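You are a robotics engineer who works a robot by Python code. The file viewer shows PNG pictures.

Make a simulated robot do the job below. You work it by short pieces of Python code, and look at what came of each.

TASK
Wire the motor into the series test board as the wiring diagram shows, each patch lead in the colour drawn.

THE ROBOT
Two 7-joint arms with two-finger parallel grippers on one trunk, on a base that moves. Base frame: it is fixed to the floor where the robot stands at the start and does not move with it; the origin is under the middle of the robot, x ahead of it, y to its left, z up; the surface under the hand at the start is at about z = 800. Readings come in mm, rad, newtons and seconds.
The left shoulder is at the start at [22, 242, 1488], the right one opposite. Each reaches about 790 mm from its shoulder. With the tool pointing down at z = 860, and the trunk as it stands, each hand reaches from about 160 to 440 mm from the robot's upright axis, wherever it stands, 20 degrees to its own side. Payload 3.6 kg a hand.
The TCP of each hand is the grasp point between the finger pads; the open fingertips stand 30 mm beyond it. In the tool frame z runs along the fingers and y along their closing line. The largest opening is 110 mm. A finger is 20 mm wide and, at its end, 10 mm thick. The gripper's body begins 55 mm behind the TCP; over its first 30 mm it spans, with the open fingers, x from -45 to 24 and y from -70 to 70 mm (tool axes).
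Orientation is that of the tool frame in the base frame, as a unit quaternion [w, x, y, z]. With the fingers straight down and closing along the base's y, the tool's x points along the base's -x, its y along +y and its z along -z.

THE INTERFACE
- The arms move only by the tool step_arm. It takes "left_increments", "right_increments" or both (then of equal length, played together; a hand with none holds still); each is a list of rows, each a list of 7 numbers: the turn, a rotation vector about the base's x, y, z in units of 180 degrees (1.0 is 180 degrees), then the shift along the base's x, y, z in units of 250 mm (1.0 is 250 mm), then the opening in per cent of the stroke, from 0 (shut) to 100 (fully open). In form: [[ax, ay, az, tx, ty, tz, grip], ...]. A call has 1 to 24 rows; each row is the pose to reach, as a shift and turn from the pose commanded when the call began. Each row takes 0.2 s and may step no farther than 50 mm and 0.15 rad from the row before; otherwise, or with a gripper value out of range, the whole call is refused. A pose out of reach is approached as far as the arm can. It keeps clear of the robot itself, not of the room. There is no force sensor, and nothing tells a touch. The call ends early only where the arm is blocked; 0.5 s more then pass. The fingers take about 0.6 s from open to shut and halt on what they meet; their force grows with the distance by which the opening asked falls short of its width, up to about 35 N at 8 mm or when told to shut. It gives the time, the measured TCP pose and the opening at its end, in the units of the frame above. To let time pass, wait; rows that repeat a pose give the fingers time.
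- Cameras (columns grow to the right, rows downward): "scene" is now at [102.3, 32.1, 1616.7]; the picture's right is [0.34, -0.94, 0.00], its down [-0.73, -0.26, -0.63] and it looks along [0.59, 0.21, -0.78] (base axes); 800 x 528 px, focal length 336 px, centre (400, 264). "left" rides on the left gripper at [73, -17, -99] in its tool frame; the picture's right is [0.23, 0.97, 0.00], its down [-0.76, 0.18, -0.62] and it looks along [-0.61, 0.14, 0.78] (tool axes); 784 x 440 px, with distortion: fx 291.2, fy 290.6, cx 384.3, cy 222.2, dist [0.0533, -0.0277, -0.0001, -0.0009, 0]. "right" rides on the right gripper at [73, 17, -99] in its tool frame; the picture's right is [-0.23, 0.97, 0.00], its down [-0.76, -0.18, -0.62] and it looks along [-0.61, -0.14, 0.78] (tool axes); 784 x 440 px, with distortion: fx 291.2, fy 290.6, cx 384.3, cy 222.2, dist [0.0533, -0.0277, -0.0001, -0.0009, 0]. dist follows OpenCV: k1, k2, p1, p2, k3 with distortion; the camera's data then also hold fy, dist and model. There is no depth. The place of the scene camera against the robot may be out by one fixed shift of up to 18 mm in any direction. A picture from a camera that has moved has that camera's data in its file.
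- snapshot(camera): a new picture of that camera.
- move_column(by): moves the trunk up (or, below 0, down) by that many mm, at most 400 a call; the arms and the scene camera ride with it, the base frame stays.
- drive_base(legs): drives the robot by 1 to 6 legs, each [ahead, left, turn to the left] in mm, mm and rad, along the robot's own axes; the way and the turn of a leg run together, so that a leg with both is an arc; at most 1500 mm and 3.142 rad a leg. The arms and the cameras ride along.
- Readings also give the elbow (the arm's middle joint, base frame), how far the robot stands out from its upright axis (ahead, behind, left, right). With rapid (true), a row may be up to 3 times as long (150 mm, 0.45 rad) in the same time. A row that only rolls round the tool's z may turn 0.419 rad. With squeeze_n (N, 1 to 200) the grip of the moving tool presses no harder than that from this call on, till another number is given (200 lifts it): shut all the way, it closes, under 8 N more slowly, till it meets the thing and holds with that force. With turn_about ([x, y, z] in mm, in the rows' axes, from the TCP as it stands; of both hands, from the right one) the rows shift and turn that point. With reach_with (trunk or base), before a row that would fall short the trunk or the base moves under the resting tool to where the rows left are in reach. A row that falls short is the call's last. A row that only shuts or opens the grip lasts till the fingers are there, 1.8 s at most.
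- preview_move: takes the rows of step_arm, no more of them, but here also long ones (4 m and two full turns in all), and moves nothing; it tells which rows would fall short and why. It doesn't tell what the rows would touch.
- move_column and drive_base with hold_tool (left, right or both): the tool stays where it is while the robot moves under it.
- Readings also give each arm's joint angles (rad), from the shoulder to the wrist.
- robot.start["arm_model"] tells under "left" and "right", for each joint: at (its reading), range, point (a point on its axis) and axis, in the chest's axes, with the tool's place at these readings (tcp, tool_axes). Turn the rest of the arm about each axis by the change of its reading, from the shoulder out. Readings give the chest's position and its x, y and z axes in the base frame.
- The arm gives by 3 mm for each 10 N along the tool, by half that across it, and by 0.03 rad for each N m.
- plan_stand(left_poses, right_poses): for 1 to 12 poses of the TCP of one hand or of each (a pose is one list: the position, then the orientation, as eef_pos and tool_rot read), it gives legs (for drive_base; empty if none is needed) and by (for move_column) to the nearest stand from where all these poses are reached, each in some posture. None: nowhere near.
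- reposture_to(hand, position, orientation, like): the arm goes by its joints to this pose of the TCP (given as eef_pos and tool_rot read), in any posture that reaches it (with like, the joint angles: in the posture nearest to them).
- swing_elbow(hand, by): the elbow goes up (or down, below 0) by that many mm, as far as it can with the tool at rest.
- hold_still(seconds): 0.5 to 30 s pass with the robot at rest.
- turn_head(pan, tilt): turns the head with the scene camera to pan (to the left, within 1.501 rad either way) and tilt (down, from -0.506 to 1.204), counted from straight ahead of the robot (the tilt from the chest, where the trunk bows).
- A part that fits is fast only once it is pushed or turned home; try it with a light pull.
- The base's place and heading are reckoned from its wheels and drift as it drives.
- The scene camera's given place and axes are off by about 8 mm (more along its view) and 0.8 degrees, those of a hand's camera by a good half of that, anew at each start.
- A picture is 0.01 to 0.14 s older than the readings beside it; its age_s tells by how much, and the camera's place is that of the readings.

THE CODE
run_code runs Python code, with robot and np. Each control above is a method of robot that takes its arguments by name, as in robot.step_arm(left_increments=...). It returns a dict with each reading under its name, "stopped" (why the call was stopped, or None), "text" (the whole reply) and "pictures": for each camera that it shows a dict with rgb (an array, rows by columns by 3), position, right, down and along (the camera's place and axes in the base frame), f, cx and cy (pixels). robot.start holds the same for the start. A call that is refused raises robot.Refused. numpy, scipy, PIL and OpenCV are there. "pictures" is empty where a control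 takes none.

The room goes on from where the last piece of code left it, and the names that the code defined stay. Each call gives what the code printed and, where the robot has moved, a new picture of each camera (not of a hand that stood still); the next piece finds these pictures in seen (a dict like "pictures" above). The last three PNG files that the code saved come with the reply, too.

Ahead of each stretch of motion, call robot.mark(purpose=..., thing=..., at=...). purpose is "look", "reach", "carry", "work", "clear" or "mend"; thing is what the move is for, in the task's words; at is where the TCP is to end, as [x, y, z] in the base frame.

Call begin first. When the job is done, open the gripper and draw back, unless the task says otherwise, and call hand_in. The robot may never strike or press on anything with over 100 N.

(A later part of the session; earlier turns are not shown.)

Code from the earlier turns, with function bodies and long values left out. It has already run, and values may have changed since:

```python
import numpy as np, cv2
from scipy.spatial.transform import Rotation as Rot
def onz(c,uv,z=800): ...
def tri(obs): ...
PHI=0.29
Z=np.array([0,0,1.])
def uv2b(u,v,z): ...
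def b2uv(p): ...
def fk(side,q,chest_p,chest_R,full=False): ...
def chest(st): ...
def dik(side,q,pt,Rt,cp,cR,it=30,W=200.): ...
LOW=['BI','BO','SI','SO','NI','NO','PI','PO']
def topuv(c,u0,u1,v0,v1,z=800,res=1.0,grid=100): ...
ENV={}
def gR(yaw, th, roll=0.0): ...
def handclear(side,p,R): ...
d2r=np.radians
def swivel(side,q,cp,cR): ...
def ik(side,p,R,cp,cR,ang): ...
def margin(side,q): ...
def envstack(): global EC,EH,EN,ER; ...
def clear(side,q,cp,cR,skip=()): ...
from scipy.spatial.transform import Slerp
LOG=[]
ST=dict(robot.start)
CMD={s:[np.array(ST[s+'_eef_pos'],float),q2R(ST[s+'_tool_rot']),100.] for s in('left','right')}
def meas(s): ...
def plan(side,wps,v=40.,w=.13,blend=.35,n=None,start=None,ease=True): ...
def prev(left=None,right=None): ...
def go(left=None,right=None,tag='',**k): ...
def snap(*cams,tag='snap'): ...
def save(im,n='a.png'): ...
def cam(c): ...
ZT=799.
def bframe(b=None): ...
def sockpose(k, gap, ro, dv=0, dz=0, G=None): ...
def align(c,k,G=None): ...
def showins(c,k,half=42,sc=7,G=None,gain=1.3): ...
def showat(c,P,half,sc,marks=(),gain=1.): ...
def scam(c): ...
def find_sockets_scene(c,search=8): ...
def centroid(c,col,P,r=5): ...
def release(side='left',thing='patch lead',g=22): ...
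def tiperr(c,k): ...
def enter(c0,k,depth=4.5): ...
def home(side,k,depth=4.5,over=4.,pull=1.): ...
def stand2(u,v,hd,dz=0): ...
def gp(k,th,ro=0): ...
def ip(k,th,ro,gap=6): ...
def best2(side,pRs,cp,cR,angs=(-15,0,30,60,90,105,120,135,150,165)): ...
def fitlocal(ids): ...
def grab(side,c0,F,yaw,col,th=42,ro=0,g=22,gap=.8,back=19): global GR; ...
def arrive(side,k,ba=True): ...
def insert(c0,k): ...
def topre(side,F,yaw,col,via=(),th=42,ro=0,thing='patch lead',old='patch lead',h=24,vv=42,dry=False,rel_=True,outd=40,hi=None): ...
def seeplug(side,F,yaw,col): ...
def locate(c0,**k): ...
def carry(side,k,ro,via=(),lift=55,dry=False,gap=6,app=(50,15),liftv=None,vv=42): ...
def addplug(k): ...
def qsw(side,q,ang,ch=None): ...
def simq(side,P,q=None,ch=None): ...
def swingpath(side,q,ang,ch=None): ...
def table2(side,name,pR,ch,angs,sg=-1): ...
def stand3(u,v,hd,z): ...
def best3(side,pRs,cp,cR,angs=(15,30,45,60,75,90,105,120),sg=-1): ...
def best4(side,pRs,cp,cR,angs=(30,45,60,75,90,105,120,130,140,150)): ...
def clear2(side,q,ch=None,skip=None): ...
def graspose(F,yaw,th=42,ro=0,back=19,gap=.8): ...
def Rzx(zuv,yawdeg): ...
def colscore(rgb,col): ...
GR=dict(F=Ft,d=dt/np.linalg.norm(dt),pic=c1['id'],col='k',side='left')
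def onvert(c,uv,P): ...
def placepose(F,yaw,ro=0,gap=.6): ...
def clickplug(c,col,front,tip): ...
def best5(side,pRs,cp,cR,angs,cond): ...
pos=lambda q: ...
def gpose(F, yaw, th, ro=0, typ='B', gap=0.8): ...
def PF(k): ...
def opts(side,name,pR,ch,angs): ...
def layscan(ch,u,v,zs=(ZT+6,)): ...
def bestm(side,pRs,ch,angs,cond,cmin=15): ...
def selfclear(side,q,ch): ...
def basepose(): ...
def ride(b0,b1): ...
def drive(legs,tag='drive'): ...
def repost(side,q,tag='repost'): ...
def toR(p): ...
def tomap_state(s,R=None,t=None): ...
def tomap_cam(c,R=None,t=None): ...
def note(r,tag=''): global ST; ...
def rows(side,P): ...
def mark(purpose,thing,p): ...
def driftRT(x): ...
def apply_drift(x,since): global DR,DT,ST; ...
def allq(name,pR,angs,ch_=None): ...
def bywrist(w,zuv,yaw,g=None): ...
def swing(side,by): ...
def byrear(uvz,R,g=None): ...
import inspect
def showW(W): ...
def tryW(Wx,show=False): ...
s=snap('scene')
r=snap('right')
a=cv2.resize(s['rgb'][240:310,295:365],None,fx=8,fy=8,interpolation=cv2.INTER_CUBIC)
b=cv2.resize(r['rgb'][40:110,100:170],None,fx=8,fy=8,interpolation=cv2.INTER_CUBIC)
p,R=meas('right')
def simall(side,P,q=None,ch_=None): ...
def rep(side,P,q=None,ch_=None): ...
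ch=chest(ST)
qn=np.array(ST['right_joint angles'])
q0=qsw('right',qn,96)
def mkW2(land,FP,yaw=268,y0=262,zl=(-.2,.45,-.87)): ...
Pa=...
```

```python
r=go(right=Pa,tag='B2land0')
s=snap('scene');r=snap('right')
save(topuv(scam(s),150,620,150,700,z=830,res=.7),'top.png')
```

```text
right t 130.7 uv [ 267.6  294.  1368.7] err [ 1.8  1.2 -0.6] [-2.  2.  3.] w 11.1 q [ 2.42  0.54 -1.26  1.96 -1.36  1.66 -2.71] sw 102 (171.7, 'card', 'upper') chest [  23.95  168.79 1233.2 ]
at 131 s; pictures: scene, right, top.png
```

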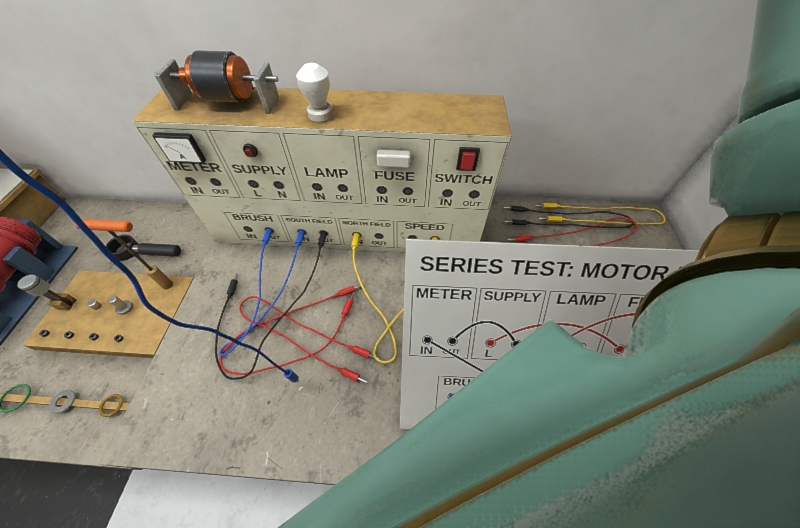

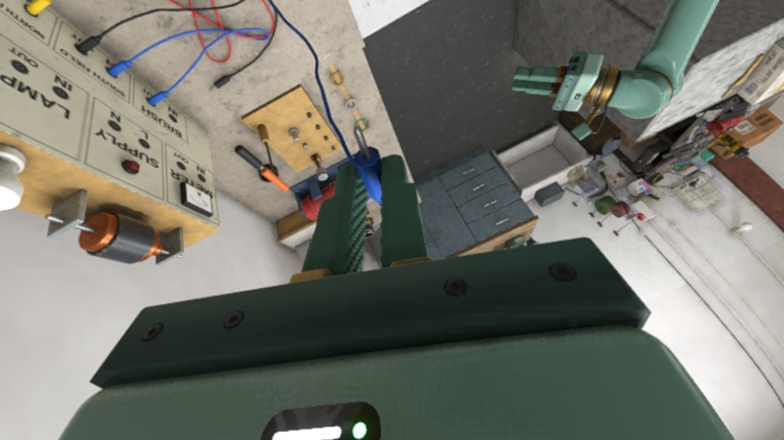

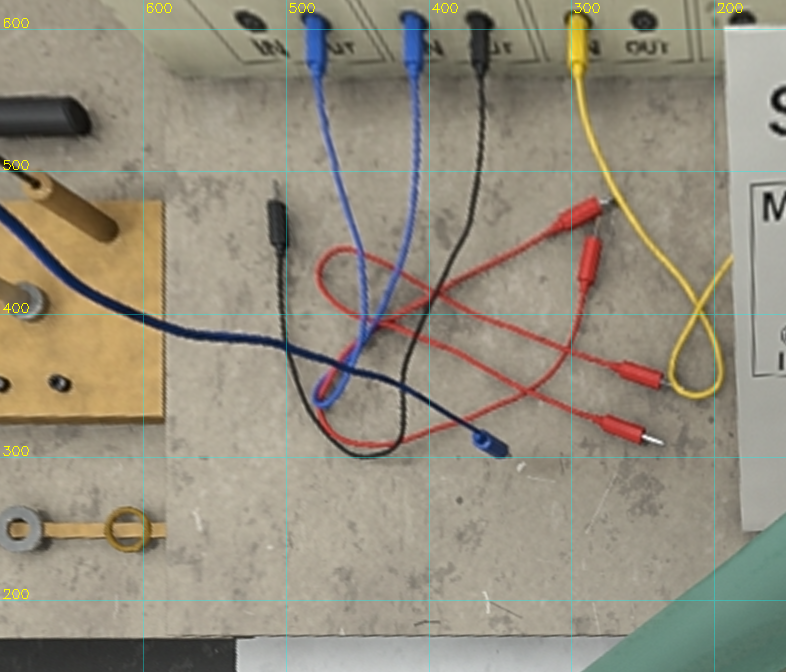

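```python
from scipy import ndimage as ndi
def blob(c,box,col='b',er=3):
    f=c['rgb'][box[1]:box[3],box[0]:box[2]].astype(float)
    m={'b':f[...,2]-f[...,0]>45,'y':f[...,0]-f[...,2]>80,'r':f[...,0]-f[...,1]>70,'k':f.max(2)<75}[col]
    d=cv2.distanceTransform(m.astype(np.uint8),cv2.DIST_L2,3);d=cv2.GaussianBlur(d,(0,0),1.5);y,x=np.unravel_index(d.argmax(),d.shape);return (x+box[0],y+box[1]),d.max()
for i in range(8):
    s=snap('scene');uv,dm=blob(s,(250,362,340,430));print(round(ST['t'],2),uv,round(dm,1),b2uv(onz(scam(s),np.array(uv,float),859)).round())
```

```text
130.7 (np.int64(277), np.int64(388)) 2.9 [284. 360. 859.]
130.7 (np.int64(277), np.int64(388)) 2.9 [284. 360. 859.]
130.7 (np.int64(277), np.int64(388)) 2.9 [284. 360. 859.]
130.7 (np.int64(277), np.int64(388)) 2.9 [284. 360. 859.]
130.7 (np.int64(277), np.int64(388)) 2.9 [284. 360. 859.]
130.7 (np.int64(277), np.int64(388)) 2.9 [284. 360. 859.]
130.7 (np.int64(277), np.int64(388)) 2.9 [284. 360. 859.]
130.7 (np.int64(277), np.int64(388)) 2.9 [284. 360. 859.]
at 134 s; pictures: none, as the robot has not moved
```

```python
W2=mkW2((258,322),(224,388),y0=265)[1:]
P2=plan('right',W2,v=[20,36,40,40,34,15],w=.14);rep('right',P2);prev(right=P2)
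Pa=P2[:-2];print([b2uv(x[0]).round() for x in P2[-4:]])
r=go(right=Pa,tag='B2lay')
s=snap('scene');save(topuv(scam(s),150,620,150,700,z=806,res=.7),'top.png')
```

```text
21 rows; env (45.9, 'card', 'fore') 20 self 3 2 margin 0.19 err 0.0 q [ 1.58 -0.13 -2.26  1.86 -2.67  1.07 -1.86] sw 112
preview: every row is in reach
[array([225., 406., 878.]), array([224., 394., 855.]), array([224., 393., 840.]), array([224., 393., 834.])]
right t 138.6 uv [226.2 394.  854.1] err [ 1.9  0.5 -1. ] [ 4.  1. -6.] w 11.0 q [ 1.63 -0.12 -2.23  1.91 -2.63  1.08 -1.85] sw 113 (58.3, 'card', 'fore') chest [  24.55  168.29 1232.6 ]
at 139 s; pictures: scene, right, top.png
```

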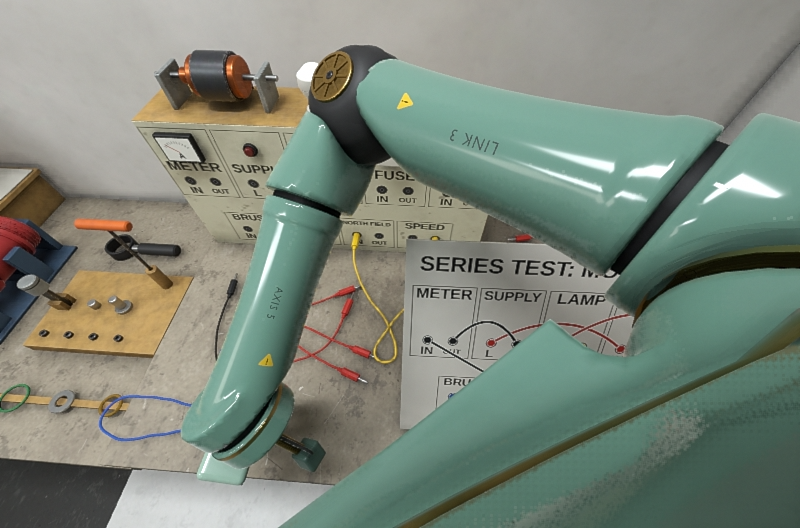

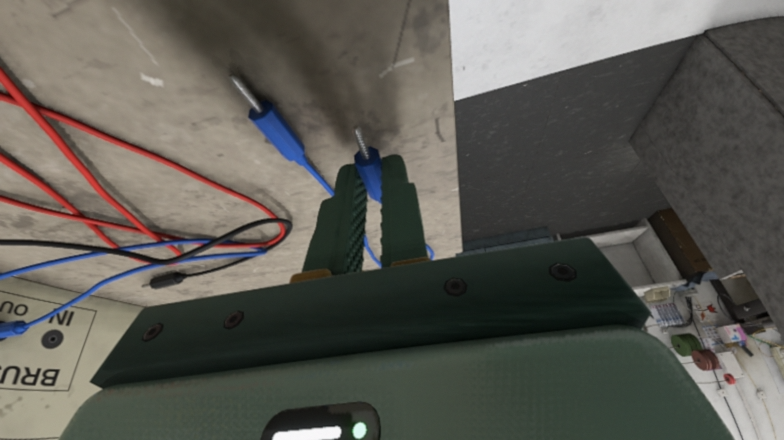

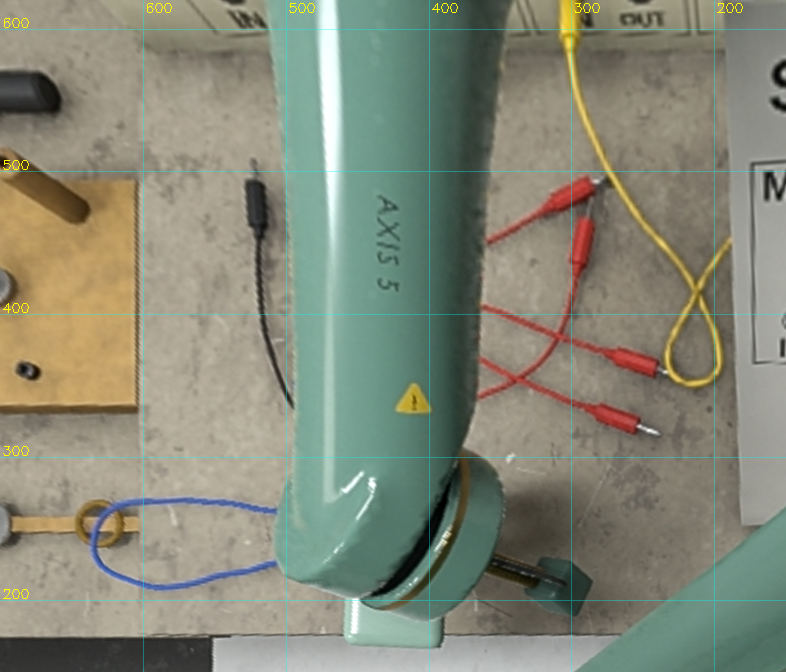

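```python
r=go(right=P2[-2:],tag='B2set')
c0=snap('right');c=cam(c0)
FK=uv2b(690,-38,ZT+6);yK=PHI+d2r(90)
for th,ro in((33,5),(38,5),(42,5),(42,10)):
    pg,Rg=graspose(FK,yK,th,ro);print(th,ro,b2uv(pg),handclear('right',pg,Rg));allq('',(pg,Rg),(100,110,120,130,140))
```

```text
right t 139.5 uv [224.8 394.1 833.4] err [ 0.4  0.8 -0.5] [ 4.  1. -6.] w 11.0 q [ 1.58 -0.13 -2.26  1.86 -2.67  1.06 -1.84] sw 113 (45.4, 'card', 'fore') chest [  24.45  168.19 1232.7 ]
33 5 [687.75 -64.95 831.61] [(41, 'wallb'), (43, 'table')]

    100 [-0.17  1.26 -0.13  1.28 -1.38  1.02 -1.82] m0.98 (1.3, 'card', 'upper')
    110 [-0.07  1.36 -0.37  1.28 -1.15  0.91 -1.87] m1.08 (27.2, 'card', 'upper')
    120 [ 0.26  1.44 -0.84  1.28 -0.91  0.82 -1.95] m1.05 (41.4, 'wallb', 'hand')
    130 [ 1.12  1.47 -1.84  1.28 -0.64  0.75 -2.08] m0.73 (41.4, 'wallb', 'hand')
38 5 [687.82 -67.59 830.81] [(41, 'wallb'), (42, 'table')]

    100 [-0.16  1.24 -0.14  1.21 -1.25  1.06 -1.98] m0.99 (-5.9, 'card', 'upper')
    110 [-0.07  1.33 -0.37  1.21 -1.03  0.97 -2.03] m0.97 (18.5, 'card', 'upper')
    120 [ 0.19  1.41 -0.77  1.21 -0.78  0.89 -2.13] m0.88 (40.9, 'wallb', 'hand')
    130 [ 0.82  1.45 -1.55  1.21 -0.53  0.84 -2.25] m0.75 (40.9, 'wallb', 'hand')
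    140 [ 1.48  1.41 -2.34  1.21 -0.26  0.82 -2.4 ] m0.22 (40.9, 'wallb', 'hand')
42 5 [687.89 -69.64 830.  ] [(40, 'table'), (40, 'wallb')]

    100 [-0.13  1.22 -0.16  1.14 -1.17  1.11 -2.1 ] m0.90 (-12.0, 'card', 'upper')
    110 [-0.05  1.31 -0.39  1.14 -0.94  1.03 -2.16] m0.84 (11.2, 'card', 'upper')
    120 [ 0.17  1.38 -0.75  1.14 -0.71  0.96 -2.25] m0.75 (34.0, 'card', 'upper')
    130 [ 0.66  1.43 -1.38  1.14 -0.46  0.93 -2.37] m0.63 (40.5, 'wallb', 'hand')
    140 [ 1.26  1.41 -2.12  1.14 -0.22  0.91 -2.5 ] m0.44 (40.5, 'wallb', 'hand')
42 10 [685.62 -69.64 830.66] [(40, 'table'), (46, 'wallb')]

    100 [-0.26  1.21 -0.04  1.22 -1.14  1.   -2.11] m0.89 (-12.7, 'card', 'fore')
    110 [-0.22  1.3  -0.23  1.22 -0.91  0.91 -2.19] m0.81 (9.6, 'card', 'fore')
    120 [-0.06  1.39 -0.53  1.22 -0.65  0.85 -2.3 ] m0.70 (31.5, 'card', 'fore')
    130 [ 0.44  1.46 -1.17  1.22 -0.39  0.81 -2.44] m0.56 (46.4, 'wallb', 'hand')
    140 [ 1.28  1.45 -2.15  1.22 -0.12  0.81 -2.6 ] m0.40 (46.4, 'wallb', 'hand')
at 139 s; pictures: scene, right
```

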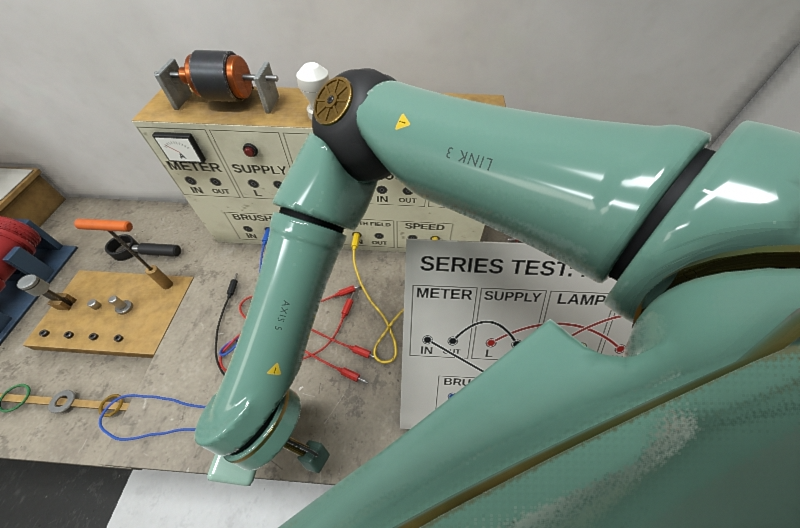

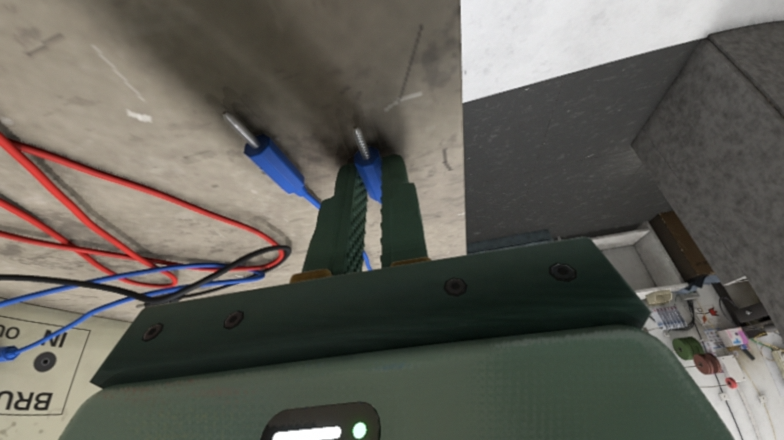

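```python
Fa,ya,info=clickplug(c,'b',(252,148),(225,115))
pg,Rg=graspose(FK,yK,33,5)
p,R,g=CMD['right']
WR=[(p-R[:,2]*40,R,22),bywrist((270,270,1200),(.0,.35,-.93),255,22),bywrist((420,110,1330),(.05,.35,-.93),195,22),bywrist((570,-90,1280),(.05,.45,-.89),120,22),(pg+uv2b(-25,-25,120),Rg,22),(pg+Z*30,Rg,22)]
PR=plan('right',WR,v=[25,42,42,42,42,25],w=.14,start=[p,R,22]);Q=rep('right',PR)
for i,q in enumerate(Q):print(i,b2uv(PR[i][0]).round(),q,round(swivel('right',q,*ch)),clear('right',q,*ch,skip=['table']))
```

```text
plug [266.58 365.19 805.85] yaw -88.9 (59, 80, 1.11)
32 rows; env (12.1, 'card', 'fore') 28 self 20 7 margin 0.02 err 57.6 q [ 1.87  1.52 -2.55  1.36 -0.7   0.76 -2.  ] sw 129
0 [224. 388. 846.] [ 1.62 -0.13 -2.25  1.9  -2.66  1.08 -1.84] 113 (53.9, 'card', 'fore')
1 [225. 379. 871.] [ 1.68 -0.1  -2.22  1.99 -2.64  1.12 -1.83] 114 (66.8, 'card', 'fore')
2 [234. 369. 906.] [ 1.76 -0.03 -2.16  2.1  -2.58  1.15 -1.82] 114 (79.9, 'card', 'fore')
3 [246. 358. 944.] [ 1.84  0.05 -2.09  2.19 -2.5   1.17 -1.81] 114 (95.1, 'card', 'fore')
4 [258. 348. 982.] [ 1.92  0.13 -2.02  2.27 -2.39  1.19 -1.82] 114 (111.7, 'card', 'fore')
5 [ 272.  334. 1013.] [ 1.99  0.23 -1.97  2.33 -2.29  1.2  -1.84] 114 (116.3, 'card', 'hand')
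6 [ 290.  317. 1038.] [ 2.03  0.35 -1.93  2.4  -2.23  1.23 -1.79] 113 (99.1, 'card', 'hand')
7 [ 311.  296. 1055.] [ 2.06  0.47 -1.9   2.46 -2.18  1.25 -1.75] 111 (78.8, 'card', 'hand')
8 [ 332.  275. 1073.] [ 2.1   0.61 -1.88  2.49 -2.12  1.27 -1.73] 109 (63.8, 'card', 'hand')
9 [ 353.  254. 1090.] [ 2.14  0.75 -1.87  2.49 -2.04  1.3  -1.73] 107 (62.2, 'card', 'hand')
10 [ 374.  233. 1107.] [ 2.19  0.89 -1.85  2.49 -1.96  1.34 -1.74] 104 (53.1, 'card', 'hand')
11 [ 394.  212. 1122.] [ 2.24  1.02 -1.84  2.49 -1.89  1.4  -1.77] 100 (56.5, 'card', 'hand')
12 [ 414.  191. 1133.] [ 2.29  1.14 -1.85  2.49 -1.85  1.46 -1.79] 97 (67.8, 'card', 'hand')
13 [ 433.  171. 1140.] [ 2.32  1.26 -1.86  2.49 -1.83  1.53 -1.81] 92 (76.8, 'card', 'hand')
14 [ 451.  150. 1143.] [ 2.34  1.37 -1.87  2.49 -1.82  1.58 -1.82] 88 (81.2, 'card', 'hand')
15 [ 468.  130. 1141.] [ 2.35  1.48 -1.87  2.49 -1.83  1.63 -1.83] 84 (82.5, 'card', 'hand')
16 [ 485.  110. 1137.] [ 2.35  1.58 -1.88  2.46 -1.85  1.68 -1.83] 81 (87.5, 'card', 'hand')
17 [ 502.   90. 1132.] [ 2.35  1.67 -1.88  2.42 -1.87  1.72 -1.83] 78 (85.5, 'wallr', 'upper')
18 [ 518.   70. 1128.] [ 2.34  1.75 -1.88  2.37 -1.89  1.76 -1.83] 75 (74.2, 'wallr', 'upper')
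19 [ 535.   49. 1123.] [ 2.33  1.81 -1.87  2.32 -1.91  1.79 -1.82] 73 (64.7, 'board', 'hand')
20 [ 552.   29. 1118.] [ 2.32  1.86 -1.87  2.26 -1.92  1.82 -1.8 ] 72 (50.2, 'board', 'hand')
21 [ 568.   10. 1109.] [ 2.31  1.9  -1.87  2.19 -1.93  1.82 -1.77] 72 (41.7, 'board', 'hand')
22 [ 585.   -9. 1092.] [ 2.3   1.94 -1.91  2.12 -1.94  1.79 -1.74] 72 (43.7, 'board', 'hand')
23 [ 602.  -28. 1067.] [ 2.3   1.98 -1.97  2.04 -1.92  1.72 -1.73] 73 (48.5, 'wallr', 'upper')
24 [ 620.  -46. 1034.] [ 2.31  2.   -2.07  1.94 -1.89  1.63 -1.71] 76 (46.4, 'card', 'fore')
25 [ 637.  -63. 1001.] [ 2.34  2.01 -2.17  1.82 -1.85  1.55 -1.7 ] 78 (36.9, 'card', 'fore')
26 [653. -78. 970.] [ 2.39  2.01 -2.29  1.7  -1.79  1.47 -1.68] 80 (26.1, 'card', 'fore')
27 [664. -83. 942.] [ 2.46  1.99 -2.42  1.6  -1.74  1.39 -1.68] 83 (17.1, 'card', 'fore')
28 [672. -80. 918.] [ 2.54  1.96 -2.55  1.53 -1.69  1.32 -1.7 ] 85 (10.9, 'card', 'fore')
29 [679. -74. 895.] [ 2.47  1.86 -2.55  1.48 -1.47  1.12 -1.72] 92 (28.4, 'wallb', 'hand')
30 [685. -68. 872.] [ 1.95  1.57 -2.55  1.39 -0.83  0.8  -1.93] 124 (45.5, 'wallb', 'hand')
31 [688. -65. 862.] [ 1.87  1.52 -2.55  1.36 -0.7   0.76 -2.  ] 129 (42.8, 'wallb', 'hand')
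at 139 s; pictures: none, as the robot has not moved
```

```python
import time
def fastsim(side,P,q,ch_,every=1):
    cp,cR=ch_;Q=[]
    for p,R,g in P[::every]+([P[-1]] if (len(P)-1)%every else []):
        q,e=dik(side,q,p,R,cp,cR,it=6);Q.append((q,e))
    return Q
def score(side,P,q,ch_,want=45,skip=('table',),selfw=10):
    Q=fastsim(side,P,q,ch_);c=np.array([clear(side,q,*ch_,skip=skip)[0] for q,e in Q]);m=np.array([margin(side,q) for q,e in Q]);e=max(e for q,e in Q);sc=np.array([selfclear(side,q,ch_) for q,e in Q])
    return len(P)+np.sum(np.maximum(want-c,0)**2)/150+np.sum(np.maximum(.2-m,0)**2)*300+e/2+np.sum(np.maximum(selfw-sc,0)**2)/100,Q
def opt(side,mk,x0,sig,q=None,ch_=None,T=25,extra=None,**k):
    ch_=ch_ or chest(ST);q=np.array(ST[side+'_joint angles']) if q is None else q;rng=np.random.default_rng(0);t0=time.time()
    def f(x):
        s,Q=score(side,mk(x),q,ch_,**k);return s+(extra(Q) if extra else 0)
    x=np.array(x0,float);sig=np.array(sig,float);b=f(x);b0=b;n=0;st=1.
    while time.time()-t0<T:
        y=x+sig*st*rng.normal(size=len(x))*(rng.random(len(x))<.45);s=f(y);n+=1
        if s<b:x,b=y,s;st=min(st*1.3,1.5)
        else:st=max(st*.97,.25)
    print('opt',n,'evals %.1f -> %.1f'%(b0,b),x.round(2).tolist());return x
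def mkR(x):
    WR=[(p-R[:,2]*40,R,22),bywrist(x[0:3],(x[3],x[4],-.93),x[5],22),bywrist(x[6:9],(x[9],x[10],-.93),x[11],22),bywrist(x[12:15],(x[15],x[16],-.89),x[17],22),(pg+uv2b(-25,-25,120),Rg,22),(pg+Z*30,Rg,22)]
    return plan('right',WR,v=[25,44,44,44,44,25],w=.14,start=[p,R,22])
x0=[330,330,1170,0,.3,250, 500,150,1330,0,.2,195, 640,-80,1270,.05,.4,120]
xR=opt('right',mkR,x0,[30,30,25,.15,.15,15]*3,T=40,want=40)
PR=mkR(xR);Q=rep('right',PR)
for i,q in enumerate(Q):print(i,b2uv(PR[i][0]).round(),q,round(swivel('right',q,*ch)),clear('right',q,*ch,skip=['table']))
```

```text
opt 266 evals 239.5 -> 36.0 [354.36, 290.56, 1167.54, -0.2, 0.48, 196.91, 592.08, 146.97, 1360.41, -0.39, 0.97, 133.24, 594.9, -89.51, 1303.31, 0.56, 1.25, 110.4]
36 rows; env (39.8, 'wallr', 'upper') 27 self 44 1 margin 0.21 err 0.0 q [ 1.48  1.53 -2.12  1.36 -0.76  0.78 -1.97] sw 126
0 [224. 388. 846.] [ 1.62 -0.13 -2.25  1.9  -2.66  1.08 -1.84] 113 (54.0, 'card', 'fore')
1 [225. 380. 868.] [ 1.67 -0.1  -2.22  1.98 -2.64  1.11 -1.84] 114 (66.0, 'card', 'fore')
2 [233. 378. 884.] [ 1.68 -0.03 -2.17  2.02 -2.61  1.12 -1.78] 112 (61.4, 'card', 'fore')
3 [244. 378. 898.] [ 1.68  0.04 -2.12  2.05 -2.57  1.12 -1.73] 109 (57.9, 'card', 'fore')
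4 [254. 378. 912.] [ 1.68  0.11 -2.07  2.07 -2.53  1.11 -1.68] 107 (55.0, 'card', 'fore')
5 [264. 378. 926.] [ 1.67  0.18 -2.02  2.09 -2.49  1.12 -1.63] 105 (53.1, 'card', 'fore')
6 [274. 378. 941.] [ 1.67  0.25 -1.97  2.11 -2.45  1.12 -1.57] 102 (53.9, 'card', 'fore')
7 [285. 377. 955.] [ 1.66  0.31 -1.92  2.12 -2.4   1.12 -1.52] 100 (54.1, 'card', 'fore')
8 [295. 377. 969.] [ 1.65  0.37 -1.86  2.14 -2.36  1.13 -1.45] 98 (56.2, 'card', 'fore')
9 [308. 375. 986.] [ 1.65  0.43 -1.81  2.15 -2.31  1.13 -1.4 ] 96 (61.9, 'card', 'fore')
10 [ 325.  371. 1005.] [ 1.65  0.51 -1.75  2.17 -2.25  1.14 -1.35] 95 (68.2, 'card', 'fore')
11 [ 345.  364. 1028.] [ 1.66  0.6  -1.69  2.18 -2.16  1.13 -1.33] 93 (79.8, 'card', 'fore')
12 [ 368.  355. 1053.] [ 1.67  0.7  -1.62  2.19 -2.04  1.12 -1.33] 91 (80.6, 'card', 'hand')
13 [ 395.  343. 1082.] [ 1.68  0.8  -1.55  2.18 -1.9   1.12 -1.36] 90 (83.0, 'card', 'hand')
14 [ 424.  330. 1112.] [ 1.7   0.9  -1.49  2.15 -1.76  1.15 -1.39] 88 (91.2, 'card', 'hand')
15 [ 452.  317. 1142.] [ 1.72  0.97 -1.43  2.1  -1.64  1.18 -1.41] 86 (78.4, 'lamp', 'hand')
16 [ 481.  305. 1172.] [ 1.75  1.03 -1.38  2.03 -1.54  1.23 -1.43] 83 (66.4, 'lamp', 'hand')
17 [ 508.  289. 1198.] [ 1.77  1.09 -1.35  1.96 -1.46  1.28 -1.43] 81 (75.6, 'lamp', 'hand')
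18 [ 534.  267. 1215.] [ 1.77  1.16 -1.32  1.91 -1.4   1.32 -1.42] 80 (71.9, 'lamp', 'hand')
19 [ 558.  238. 1223.] [ 1.79  1.25 -1.31  1.94 -1.44  1.32 -1.42] 79 (84.6, 'lamp', 'hand')
20 [ 580.  204. 1223.] [ 1.79  1.37 -1.31  1.98 -1.47  1.29 -1.45] 78 (107.7, 'lamp', 'hand')
21 [ 600.  166. 1217.] [ 1.78  1.5  -1.31  2.02 -1.49  1.23 -1.49] 78 (116.9, 'card', 'upper')
22 [ 621.  129. 1211.] [ 1.76  1.63 -1.32  2.04 -1.5   1.16 -1.53] 79 (90.2, 'wallr', 'upper')
23 [ 638.   93. 1200.] [ 1.75  1.74 -1.36  2.06 -1.49  1.06 -1.57] 80 (67.8, 'wallr', 'upper')
24 [ 651.   62. 1182.] [ 1.73  1.85 -1.42  2.08 -1.48  0.92 -1.6 ] 83 (50.6, 'wallr', 'upper')
25 [ 659.   34. 1156.] [ 1.71  1.88 -1.45  2.02 -1.44  0.97 -1.63] 85 (46.1, 'wallr', 'upper')
26 [ 661.   10. 1122.] [ 1.67  1.9  -1.51  1.98 -1.41  0.99 -1.65] 88 (42.9, 'wallr', 'upper')
27 [ 662.  -12. 1084.] [ 1.64  1.91 -1.58  1.93 -1.39  1.   -1.65] 92 (41.4, 'wallr', 'upper')
28 [ 662.  -34. 1047.] [ 1.6   1.91 -1.65  1.86 -1.35  1.   -1.66] 97 (42.2, 'wallr', 'upper')
29 [ 662.  -56. 1009.] [ 1.57  1.88 -1.73  1.78 -1.31  1.01 -1.68] 101 (45.3, 'wallr', 'upper')
30 [663. -75. 974.] [ 1.55  1.84 -1.8   1.68 -1.25  1.02 -1.7 ] 106 (51.9, 'wallr', 'upper')
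31 [667. -83. 943.] [ 1.54  1.78 -1.88  1.59 -1.18  1.   -1.73] 111 (60.6, 'wallr', 'upper')
32 [672. -81. 918.] [ 1.54  1.72 -1.97  1.53 -1.09  0.93 -1.79] 115 (58.5, 'wallb', 'hand')
33 [678. -74. 895.] [ 1.53  1.65 -2.04  1.46 -0.97  0.86 -1.85] 119 (52.1, 'wallb', 'hand')
34 [685. -68. 872.] [ 1.5   1.57 -2.1   1.39 -0.83  0.8  -1.93] 124 (45.7, 'wallb', 'hand')
35 [688. -65. 862.] [ 1.48  1.53 -2.12  1.36 -0.76  0.78 -1.97] 126 (42.8, 'wallb', 'hand')
at 139 s; pictures: none, as the robot has not moved
```

```python
pL,RL,gL=CMD['left'];print(b2uv(pL),b2uv(RL[:,2]),b2uv(RL[:,0]))
GRr=dict(GR)
def fakeG(th): 
    R=gR(0,d2r(th));p,_=graspose(np.array([0,0,ZT+6.]),0,th,0);return dict(F=R.T@(np.array([0,0,ZT+6.])-p),d=R.T@np.array([1,0,0.]))
for th in (42,45):
  pgL,RgL=graspose(Fa,ya,th,0)
  PL=plan('left',[(pgL+Z*70+uv2b(-25,25,0),RgL,24),(pgL+Z*24,RgL,24)],v=[42,25],w=.14);QL=rep('left',PL)
  for ro in (-15,0,15,30):
    G=fakeG(th);p1,R1=sockpose('BI',6,ro,G=G);nb=bframe()[1]
    Pc=plan('left',[(pgL,RgL),(pgL+Z*55,RgL),(p1-nb*50+Z*15,R1),(p1,R1),(p1+nb*28,R1)],v=[20,28,42,22,14],w=.14,start=PL[-1]);print('  th',th,'ro',ro,end=' ');Qc=rep('left',Pc,QL[-1]);print('     ',clear2('left',Qc[-1]))
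```

```text
[ -75.01  675.53 1040.7 ] [ 0.72 -0.04 -0.7 ] [0.69 0.21 0.69]
16 rows; env (192.9, 'jig', 'hand') 15 self 147 15 margin 0.31 err 0.0 q [ 0.66  0.5  -0.94  1.69 -2.26  1.81 -1.94] sw 51
  th 42 ro -15 20 rows; env (7.6, 'meter', 'hand') 19 self 98 10 margin 0.02 err 13.8 q [ 1.33  0.02 -1.79  0.96 -2.65  0.76  0.49] sw 92
      hand meter 7; wrist button 73; fore button 110; upper table 276
  th 42 ro 0 20 rows; env (-0.4, 'meter', 'hand') 19 self 95 11 margin 0.02 err 4.8 q [ 1.   -0.02 -0.95  0.89 -2.73  0.93 -0.22] sw 43
      hand meter 0; wrist meter 79; fore meter 120; upper table 207
  th 42 ro 15 20 rows; env (3.8, 'meter', 'hand') 19 self 96 13 margin 0.02 err 0.5 q [ 0.94 -0.16 -0.4   0.72 -2.75  1.08 -0.66] sw 12
      hand meter 3; wrist thandle 60; fore thandle 94; upper table 201
  th 42 ro 30 21 rows; env (15.4, 'board', 'hand') 20 self 109 14 margin 0.20 err 0.0 q [ 1.14 -0.2  -0.23  0.26 -2.44  1.06 -0.93] sw 6
      hand board 15; wrist thandle 25; fore thandle 65; upper table 255
16 rows; env (186.4, 'jig', 'hand') 15 self 148 15 margin 0.33 err 0.0 q [ 0.65  0.49 -0.92  1.66 -2.22  1.81 -1.99] sw 51
  th 45 ro -15 20 rows; env (12.3, 'plugBO', 'hand') 18 self 92 10 margin 0.02 err 22.5 q [ 1.4   0.02 -1.95  1.   -2.68  0.66  0.72] sw 102
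      hand plugBO 12; wrist button 83; fore button 118; upper table 290
  th 45 ro 0 20 rows; env (8.3, 'meter', 'hand') 19 self 85 12 margin 0.02 err 7.2 q [ 0.97  0.01 -0.95  0.93 -2.73  0.87 -0.19] sw 42
      hand meter 8; wrist meter 88; fore thandle 123; upper table 200
  th 45 ro 15 20 rows; env (12.1, 'meter', 'hand') 19 self 87 14 margin 0.02 err 0.5 q [ 0.89 -0.16 -0.37  0.79 -2.76  1.05 -0.66] sw 9
      hand meter 12; wrist thandle 63; fore thandle 98; upper table 190
  th 45 ro 30 21 rows; env (18.5, 'thandle', 'hand') 18 self 101 15 margin 0.23 err 0.0 q [ 1.01 -0.17 -0.25  0.48 -2.47  1.08 -0.85] sw 6
      hand board 23; wrist thandle 31; fore thandle 71; upper table 221
at 139 s; pictures: none, as the robot has not moved
```

```python
def best(side,poses,ch_,angs=range(0,141,15),skip=()):
    b=(-99,)
    for tag,(p_,R_) in poses:
        for a in angs:
            for q in ik(side,p_,R_,*ch_,a):
                if q[5]<0:continue
                m=margin(side,q)
                if m<.05:continue
                c_=clear(side,q,*ch_,skip=['table',*skip]);s_=min(c_[0]/20,m/.25,(q[3]-.2)/.4,1.5)
                if s_>b[0]:b=(round(s_,2),tag,a,round(c_[0]),c_[1],round(m,2),round(q[3],2))
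    return b
nb=bframe()[1]
def sk(k,ths,ros): return [((th,ro),ip(k,th,ro,-20)) for th in ths for ro in ros]
TL={k:sk(k,(45,) if k in LOW else (42,),(-15,0,15,30,45)) for k in ['BI','NO','PI','MI','MO','L','N','LI','LO','FI']}
for k in ['FO','WI','WO']:TL[k]=sk(k,(33,),(0,15,30,45))
TL['pick']=[(0,graspose(Fa,ya,45,0))];TL['K1a']=[(0,graspose(uv2b(495,521,ZT+6),PHI+d2r(3),42,0))]
TR={'K2b':[(0,graspose(FK,yK,33,5))],'Y2b':[(th,graspose(uv2b(708,-118,ZT+6),yK,th,8)) for th in (15,30)],'R3a':[(0,graspose(uv2b(642,-37,ZT+6),PHI+d2r(102),33,0))],'R3b':[(0,graspose(uv2b(610,-67,ZT+6),PHI+d2r(99),33,0))]}
for k in ['N','FO','WI','WO','PI','LO']:TR[k]=sk(k,(33,),(-30,-15,0,15))
print(b2uv(np.r_[basepose()[:2],0]),np.degrees(basepose()[2]-PHI),[k for k in ST if 'stand' in k or 'out' in k])
t0=time.time()
for (u,v,hd) in [(42,126,39),(42,126,28),(42,126,18),(42,60,28),(42,200,28),(42,200,10)]:
    c_=stand2(u,v,PHI+d2r(hd));print((u,v,hd))
    print('  L',{k:best('left',T_,c_)[0] for k,T_ in TL.items()})
    print('  R',{k:best('right',T_,c_,angs=range(60,141,15))[0] for k,T_ in TR.items()})
    if time.time()-t0>45:break
```

```text
[ 41.62 126.17   0.  ] 39.24760896646139 ['stands out', "left joints allow a turn about the tool's z of", "right joints allow a turn about the tool's z of"]
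(42, 126, 39)
  L {'BI': np.float64(0.99), 'NO': 0.6, 'PI': 0.67, 'MI': 0.73, 'MO': 0.73, 'L': 0.89, 'N': 1.04, 'LI': 1.12, 'LO': 1.01, 'FI': 0.96, 'FO': -0.22, 'WI': -0.74, 'WO': -99, 'pick': 1.5, 'K1a': 0.64}
  R {'K2b': 1.5, 'Y2b': 1.47, 'R3a': 1.5, 'R3b': 1.5, 'N': -0.14, 'FO': 0.35, 'WI': 0.4, 'WO': 0.49, 'PI': -0.48, 'LO': 0.38}
(42, 126, 28)
  L {'BI': 1.17, 'NO': 0.55, 'PI': 0.85, 'MI': 0.73, 'MO': 0.73, 'L': 0.89, 'N': 1.04, 'LI': 1.12, 'LO': 1.09, 'FI': 0.96, 'FO': 0.35, 'WI': 0.33, 'WO': -0.08, 'pick': 1.5, 'K1a': -99}
  R {'K2b': 1.5, 'Y2b': 1.47, 'R3a': 1.5, 'R3b': 1.5, 'N': -0.14, 'FO': 0.35, 'WI': 0.41, 'WO': 0.49, 'PI': -0.48, 'LO': 0.38}
(42, 126, 18)
  L {'BI': 1.17, 'NO': 0.55, 'PI': 0.44, 'MI': 0.73, 'MO': 0.73, 'L': 0.89, 'N': 1.04, 'LI': 1.12, 'LO': 1.09, 'FI': 1.01, 'FO': 0.35, 'WI': 0.4, 'WO': 0.49, 'pick': 1.5, 'K1a': -99}
  R {'K2b': 1.5, 'Y2b': 1.47, 'R3a': 1.5, 'R3b': 1.37, 'N': -0.14, 'FO': 0.35, 'WI': 0.45, 'WO': 0.49, 'PI': -0.48, 'LO': 0.38}
(42, 60, 28)
  L {'BI': 1.17, 'NO': 0.41, 'PI': 1.12, 'MI': 0.73, 'MO': 0.73, 'L': 0.89, 'N': 1.04, 'LI': 1.12, 'LO': 1.05, 'FI': 1.01, 'FO': 0.35, 'WI': 0.4, 'WO': 0.5, 'pick': 1.5, 'K1a': 0.94}
  R {'K2b': 1.5, 'Y2b': 1.47, 'R3a': 1.5, 'R3b': 1.17, 'N': -0.33, 'FO': 0.35, 'WI': 0.45, 'WO': 0.49, 'PI': -0.48, 'LO': 0.38}
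(42, 200, 28)
  L {'BI': 1.17, 'NO': 0.41, 'PI': -99, 'MI': 0.73, 'MO': 0.72, 'L': 0.89, 'N': 1.04, 'LI': 1.12, 'LO': 1.0, 'FI': 0.96, 'FO': 0.35, 'WI': -0.74, 'WO': -99, 'pick': 1.5, 'K1a': -99}
  R {'K2b': 1.5, 'Y2b': 1.47, 'R3a': 1.5, 'R3b': 1.14, 'N': -0.14, 'FO': 0.35, 'WI': 0.4, 'WO': 0.49, 'PI': -0.48, 'LO': 0.38}
(42, 200, 10)
  L {'BI': 1.17, 'NO': 0.61, 'PI': 0.38, 'MI': 0.73, 'MO': 0.72, 'L': 0.88, 'N': 0.88, 'LI': 1.02, 'LO': 1.09, 'FI': 1.01, 'FO': 0.35, 'WI': 0.4, 'WO': 0.49, 'pick': 1.5, 'K1a': -99}
  R {'K2b': -0.06, 'Y2b': np.float64(0.6), 'R3a': 0.52, 'R3b': 1.02, 'N': -0.14, 'FO': 0.35, 'WI': 0.45, 'WO': 0.49, 'PI': -0.48, 'LO': 0.38}
at 139 s; pictures: none, as the robot has not moved
```

```python
print(ST['stands out'])
for t_,r_ in LOG:
    if 'drive' in t_ or 'stand' in t_:print(t_,r_.get('robot x, y, heading'),r_.get('stopped'),r_.get('stands out'))
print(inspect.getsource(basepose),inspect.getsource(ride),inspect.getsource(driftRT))
TL['K1a']=[(ro,graspose(uv2b(495,521,ZT+6),PHI+d2r(3),42,ro)) for ro in (-10,0,10)]
TL['R1a']=[(0,graspose(uv2b(492,283,ZT+6),PHI+d2r(-62),42,0))];TL['R1b']=[(ro,graspose(uv2b(470,291,ZT+6),PHI+d2r(-8),42,ro)) for ro in (0,10)]
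TL['R2a']=[(0,graspose(uv2b(362,240,ZT+6),PHI+d2r(-105),33,0))];TL['R2b']=[(0,graspose(uv2b(322,252,ZT+6),PHI+d2r(-105),33,0))]
TR['lay']=[(th,graspose(uv2b(230,390,ZT+6),PHI+d2r(-90),th,0)) for th in (15,)]
for (u,v,hd) in [(42,126,20),(42,90,20),(42,90,25),(42,60,20),(42,60,25),(20,90,22)]:
    c_=stand2(u,v,PHI+d2r(hd));print((u,v,hd))
    print('  L',{k:float(best('left',T_,c_)[0]) for k,T_ in TL.items()})
    print('  R',{k:float(best('right',TR[k],c_,angs=range(60,141,15))[0]) for k in ('K2b','Y2b','R3a','R3b','lay')})
```

```text
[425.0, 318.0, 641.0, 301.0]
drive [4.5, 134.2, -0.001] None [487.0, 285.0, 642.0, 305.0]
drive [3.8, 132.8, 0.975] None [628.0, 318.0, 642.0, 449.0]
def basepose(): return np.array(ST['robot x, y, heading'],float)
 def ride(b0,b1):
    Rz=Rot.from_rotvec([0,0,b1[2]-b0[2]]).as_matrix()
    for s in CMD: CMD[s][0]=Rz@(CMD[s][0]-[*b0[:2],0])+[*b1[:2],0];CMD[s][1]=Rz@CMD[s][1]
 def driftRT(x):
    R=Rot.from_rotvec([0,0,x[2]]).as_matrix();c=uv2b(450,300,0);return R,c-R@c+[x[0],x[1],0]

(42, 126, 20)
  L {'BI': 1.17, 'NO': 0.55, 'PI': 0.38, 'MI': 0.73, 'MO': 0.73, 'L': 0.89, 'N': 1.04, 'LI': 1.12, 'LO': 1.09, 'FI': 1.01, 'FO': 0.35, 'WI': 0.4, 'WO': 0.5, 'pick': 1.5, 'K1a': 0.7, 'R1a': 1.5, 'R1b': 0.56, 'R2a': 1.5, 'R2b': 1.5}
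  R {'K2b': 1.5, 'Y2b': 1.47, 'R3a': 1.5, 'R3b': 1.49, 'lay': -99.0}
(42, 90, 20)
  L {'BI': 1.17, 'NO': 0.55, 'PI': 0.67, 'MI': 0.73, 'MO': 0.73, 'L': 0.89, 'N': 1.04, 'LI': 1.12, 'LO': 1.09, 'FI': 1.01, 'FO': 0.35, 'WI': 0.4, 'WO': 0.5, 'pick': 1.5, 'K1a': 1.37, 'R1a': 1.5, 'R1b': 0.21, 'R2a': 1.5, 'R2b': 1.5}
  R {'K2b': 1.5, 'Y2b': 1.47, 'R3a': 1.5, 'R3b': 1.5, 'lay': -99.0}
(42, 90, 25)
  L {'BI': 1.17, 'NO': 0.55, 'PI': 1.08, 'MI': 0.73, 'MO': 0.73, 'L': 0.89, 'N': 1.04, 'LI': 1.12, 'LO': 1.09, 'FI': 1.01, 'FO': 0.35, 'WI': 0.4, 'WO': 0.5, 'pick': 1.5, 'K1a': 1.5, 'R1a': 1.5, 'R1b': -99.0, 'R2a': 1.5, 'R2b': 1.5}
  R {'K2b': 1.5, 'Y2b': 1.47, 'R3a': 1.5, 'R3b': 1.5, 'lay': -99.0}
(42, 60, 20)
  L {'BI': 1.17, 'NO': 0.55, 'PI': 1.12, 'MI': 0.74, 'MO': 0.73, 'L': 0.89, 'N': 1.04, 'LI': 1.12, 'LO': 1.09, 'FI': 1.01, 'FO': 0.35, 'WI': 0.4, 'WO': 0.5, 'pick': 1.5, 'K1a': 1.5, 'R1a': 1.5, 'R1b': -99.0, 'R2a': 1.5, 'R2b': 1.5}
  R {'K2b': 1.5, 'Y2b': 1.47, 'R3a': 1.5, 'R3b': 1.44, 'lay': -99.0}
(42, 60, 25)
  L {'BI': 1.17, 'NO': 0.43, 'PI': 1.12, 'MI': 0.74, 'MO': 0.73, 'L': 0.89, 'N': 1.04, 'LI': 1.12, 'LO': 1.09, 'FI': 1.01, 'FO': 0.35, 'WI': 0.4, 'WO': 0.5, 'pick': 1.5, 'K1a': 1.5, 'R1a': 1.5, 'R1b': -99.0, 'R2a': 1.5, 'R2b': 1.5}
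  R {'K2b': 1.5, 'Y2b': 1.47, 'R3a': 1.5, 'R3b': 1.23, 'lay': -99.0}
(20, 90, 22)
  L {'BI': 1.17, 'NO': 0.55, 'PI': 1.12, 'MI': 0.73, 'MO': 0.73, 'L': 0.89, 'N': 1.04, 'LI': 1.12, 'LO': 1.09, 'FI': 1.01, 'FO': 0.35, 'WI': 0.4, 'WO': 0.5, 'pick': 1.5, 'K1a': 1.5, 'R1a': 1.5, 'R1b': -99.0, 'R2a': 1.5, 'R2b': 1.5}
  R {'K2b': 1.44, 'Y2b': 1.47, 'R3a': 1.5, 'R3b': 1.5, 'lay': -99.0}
at 139 s; pictures: none, as the robot has not moved
```

```python
TR={'K2b':[(ro,graspose(FK,yK,42,ro)) for ro in (5,10)],'Y2b':[(th,graspose(uv2b(708,-118,ZT+6),yK,th,8)) for th in (40,)],'R3a':[(0,graspose(uv2b(642,-37,ZT+6),PHI+d2r(102),33,0))],'R3b':[(0,graspose(uv2b(610,-67,ZT+6),PHI+d2r(99),33,0))]}
for k in ['N','LO']:TR[k]=sk(k,(40,42),(-30,-15,0,15))
for k in ['FO','WI']:TR[k]=sk(k,(30,33),(-30,-15,0,15))
TL['R1b']=[(ro,graspose(uv2b(470,291,ZT+6),PHI+d2r(-8),42,ro)) for ro in (0,10,20)]
TL['PI']=sk('PI',(42,48),(20,25,30,35,45))
for (u,v,hd) in [(42,126,39),(42,126,23),(42,100,23),(42,80,23)]:
    c_=stand2(u,v,PHI+d2r(hd));print((u,v,hd))
    for k in TR:print('  R',k,best('right',TR[k],c_,angs=range(60,141,10)))
    addplug('LO');print('  L PI with LO',best('left',TL['PI'],c_,angs=range(0,141,10)));del ENV['plugLO'];envstack()
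    for k in ('R1b','K1a','NO','WO'):print('  L',k,best('left',TL[k],c_,angs=range(0,141,10)))
```

```text
(42, 126, 39)
  R K2b (1.5, 5, 120, 35, 'card', 0.76, np.float64(1.15))
  R Y2b (1.31, 40, 140, 26, 'wallb', 0.36, np.float64(0.87))
  R R3a (1.5, 0, 120, 51, 'wallb', 0.92, np.float64(1.31))
  R R3b (1.5, 0, 120, 37, 'card', 0.43, np.float64(1.44))
  R N (1.03, (42, 15), 130, 21, 'button', 0.31, np.float64(1.24))
  R LO (0.97, (42, 15), 120, 19, 'lamp', 0.24, np.float64(1.77))
  R FO (0.35, (33, -15), 130, 7, 'fuse', 0.11, np.float64(2.34))
  R WI (0.4, (33, 0), 120, 8, 'switch', 0.13, np.float64(2.38))
  L PI with LO (0.23, (42, 20), 60, 10, 'card', 0.06, np.float64(0.97))
  L R1b (0.65, 20, 70, 101, 'cardbase', 0.16, np.float64(1.56))
  L K1a (1.5, 10, 70, 62, 'thandle', 0.43, np.float64(1.3))
  L NO (0.6, (45, 15), 90, 12, 'plugNI', 0.16, np.float64(1.09))
  L WO (-99,)
(42, 126, 23)
  R K2b (1.5, 5, 130, 36, 'card', 0.44, np.float64(0.92))
  R Y2b (np.float64(1.05), 40, 140, 22, 'card', 0.36, np.float64(0.62))
  R R3a (1.5, 0, 120, 40, 'card', 0.6, np.float64(1.1))
  R R3b (1.5, 0, 120, 33, 'card', 0.62, np.float64(1.29))
  R N (0.93, (42, -30), 130, 19, 'lamp', 0.23, np.float64(1.49))
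  R LO (1.1, (42, 0), 120, 22, 'lamp', 0.28, np.float64(1.63))
  R FO (0.35, (33, -15), 110, 7, 'fuse', 0.16, np.float64(2.08))
  R WI (0.45, (33, -15), 120, 9, 'switch', 0.16, np.float64(2.22))
  L PI with LO (0.03, (48, 20), 0, 1, 'card', 0.05, np.float64(1.38))
  L R1b (0.52, 0, 0, 70, 'card', 0.13, np.float64(1.85))
  L K1a (0.81, 10, 80, 62, 'thandle', 0.2, np.float64(1.63))
  L NO (0.55, (45, 0), 10, 11, 'card', 0.22, np.float64(1.42))
  L WO (0.41, (33, 15), 80, 10, 'switch', 0.1, np.float64(1.2))
(42, 100, 23)
  R K2b (1.5, 5, 130, 40, 'wallb', 0.41, np.float64(0.97))
  R Y2b (1.2, 40, 140, 26, 'wallb', 0.3, np.float64(0.73))
  R R3a (1.5, 0, 120, 45, 'card', 0.56, np.float64(1.13))
  R R3b (1.5, 0, 120, 41, 'card', 0.57, np.float64(1.32))
  R N (0.96, (42, -30), 130, 19, 'lamp', 0.24, np.float64(1.36))
  R LO (1.1, (42, 0), 120, 22, 'lamp', 0.31, np.float64(1.52))
  R FO (0.35, (33, -15), 110, 7, 'fuse', 0.18, np.float64(2.01))
  R WI (0.45, (33, -15), 110, 9, 'switch', 0.13, np.float64(2.16))
  L PI with LO (-0.14, (48, 45), 110, -3, 'plugLO', 0.14, np.float64(1.38))
  L R1b (0.27, 0, 0, 70, 'card', 0.07, np.float64(1.86))
  L K1a (1.32, 10, 80, 62, 'thandle', 0.33, np.float64(1.58))
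  L NO (0.55, (45, 0), 0, 11, 'card', 0.17, np.float64(1.45))
  L WO (0.5, (33, 15), 80, 10, 'switch', 0.18, np.float64(1.28))
(42, 80, 23)
  R K2b (1.5, 5, 120, 31, 'card', 0.63, np.float64(1.0))
  R Y2b (1.31, 40, 130, 26, 'wallb', 0.5, np.float64(0.8))
  R R3a (1.5, 0, 110, 31, 'card', 0.81, np.float64(1.14))
  R R3b (1.5, 0, 120, 36, 'wallr', 0.54, np.float64(1.34))
  R N (0.95, (42, -30), 120, 19, 'lamp', 0.24, np.float64(1.26))
  R LO (1.1, (42, 0), 120, 22, 'lamp', 0.34, np.float64(1.43))
  R FO (0.35, (33, -15), 100, 7, 'fuse', 0.1, np.float64(1.95))
  R WI (0.45, (33, -15), 110, 9, 'switch', 0.14, np.float64(2.12))
  L PI with LO (-0.14, (48, 45), 110, -3, 'plugLO', 0.11, np.float64(1.39))
  L R1b (0.29, 20, 60, 101, 'cardbase', 0.07, np.float64(1.81))
  L K1a (1.5, 10, 70, 62, 'thandle', 0.4, np.float64(1.53))
  L NO (0.55, (45, 0), 10, 11, 'card', 0.18, np.float64(1.47))
  L WO (0.5, (33, 15), 80, 10, 'switch', 0.24, np.float64(1.33))
at 139 s; pictures: none, as the robot has not moved
```

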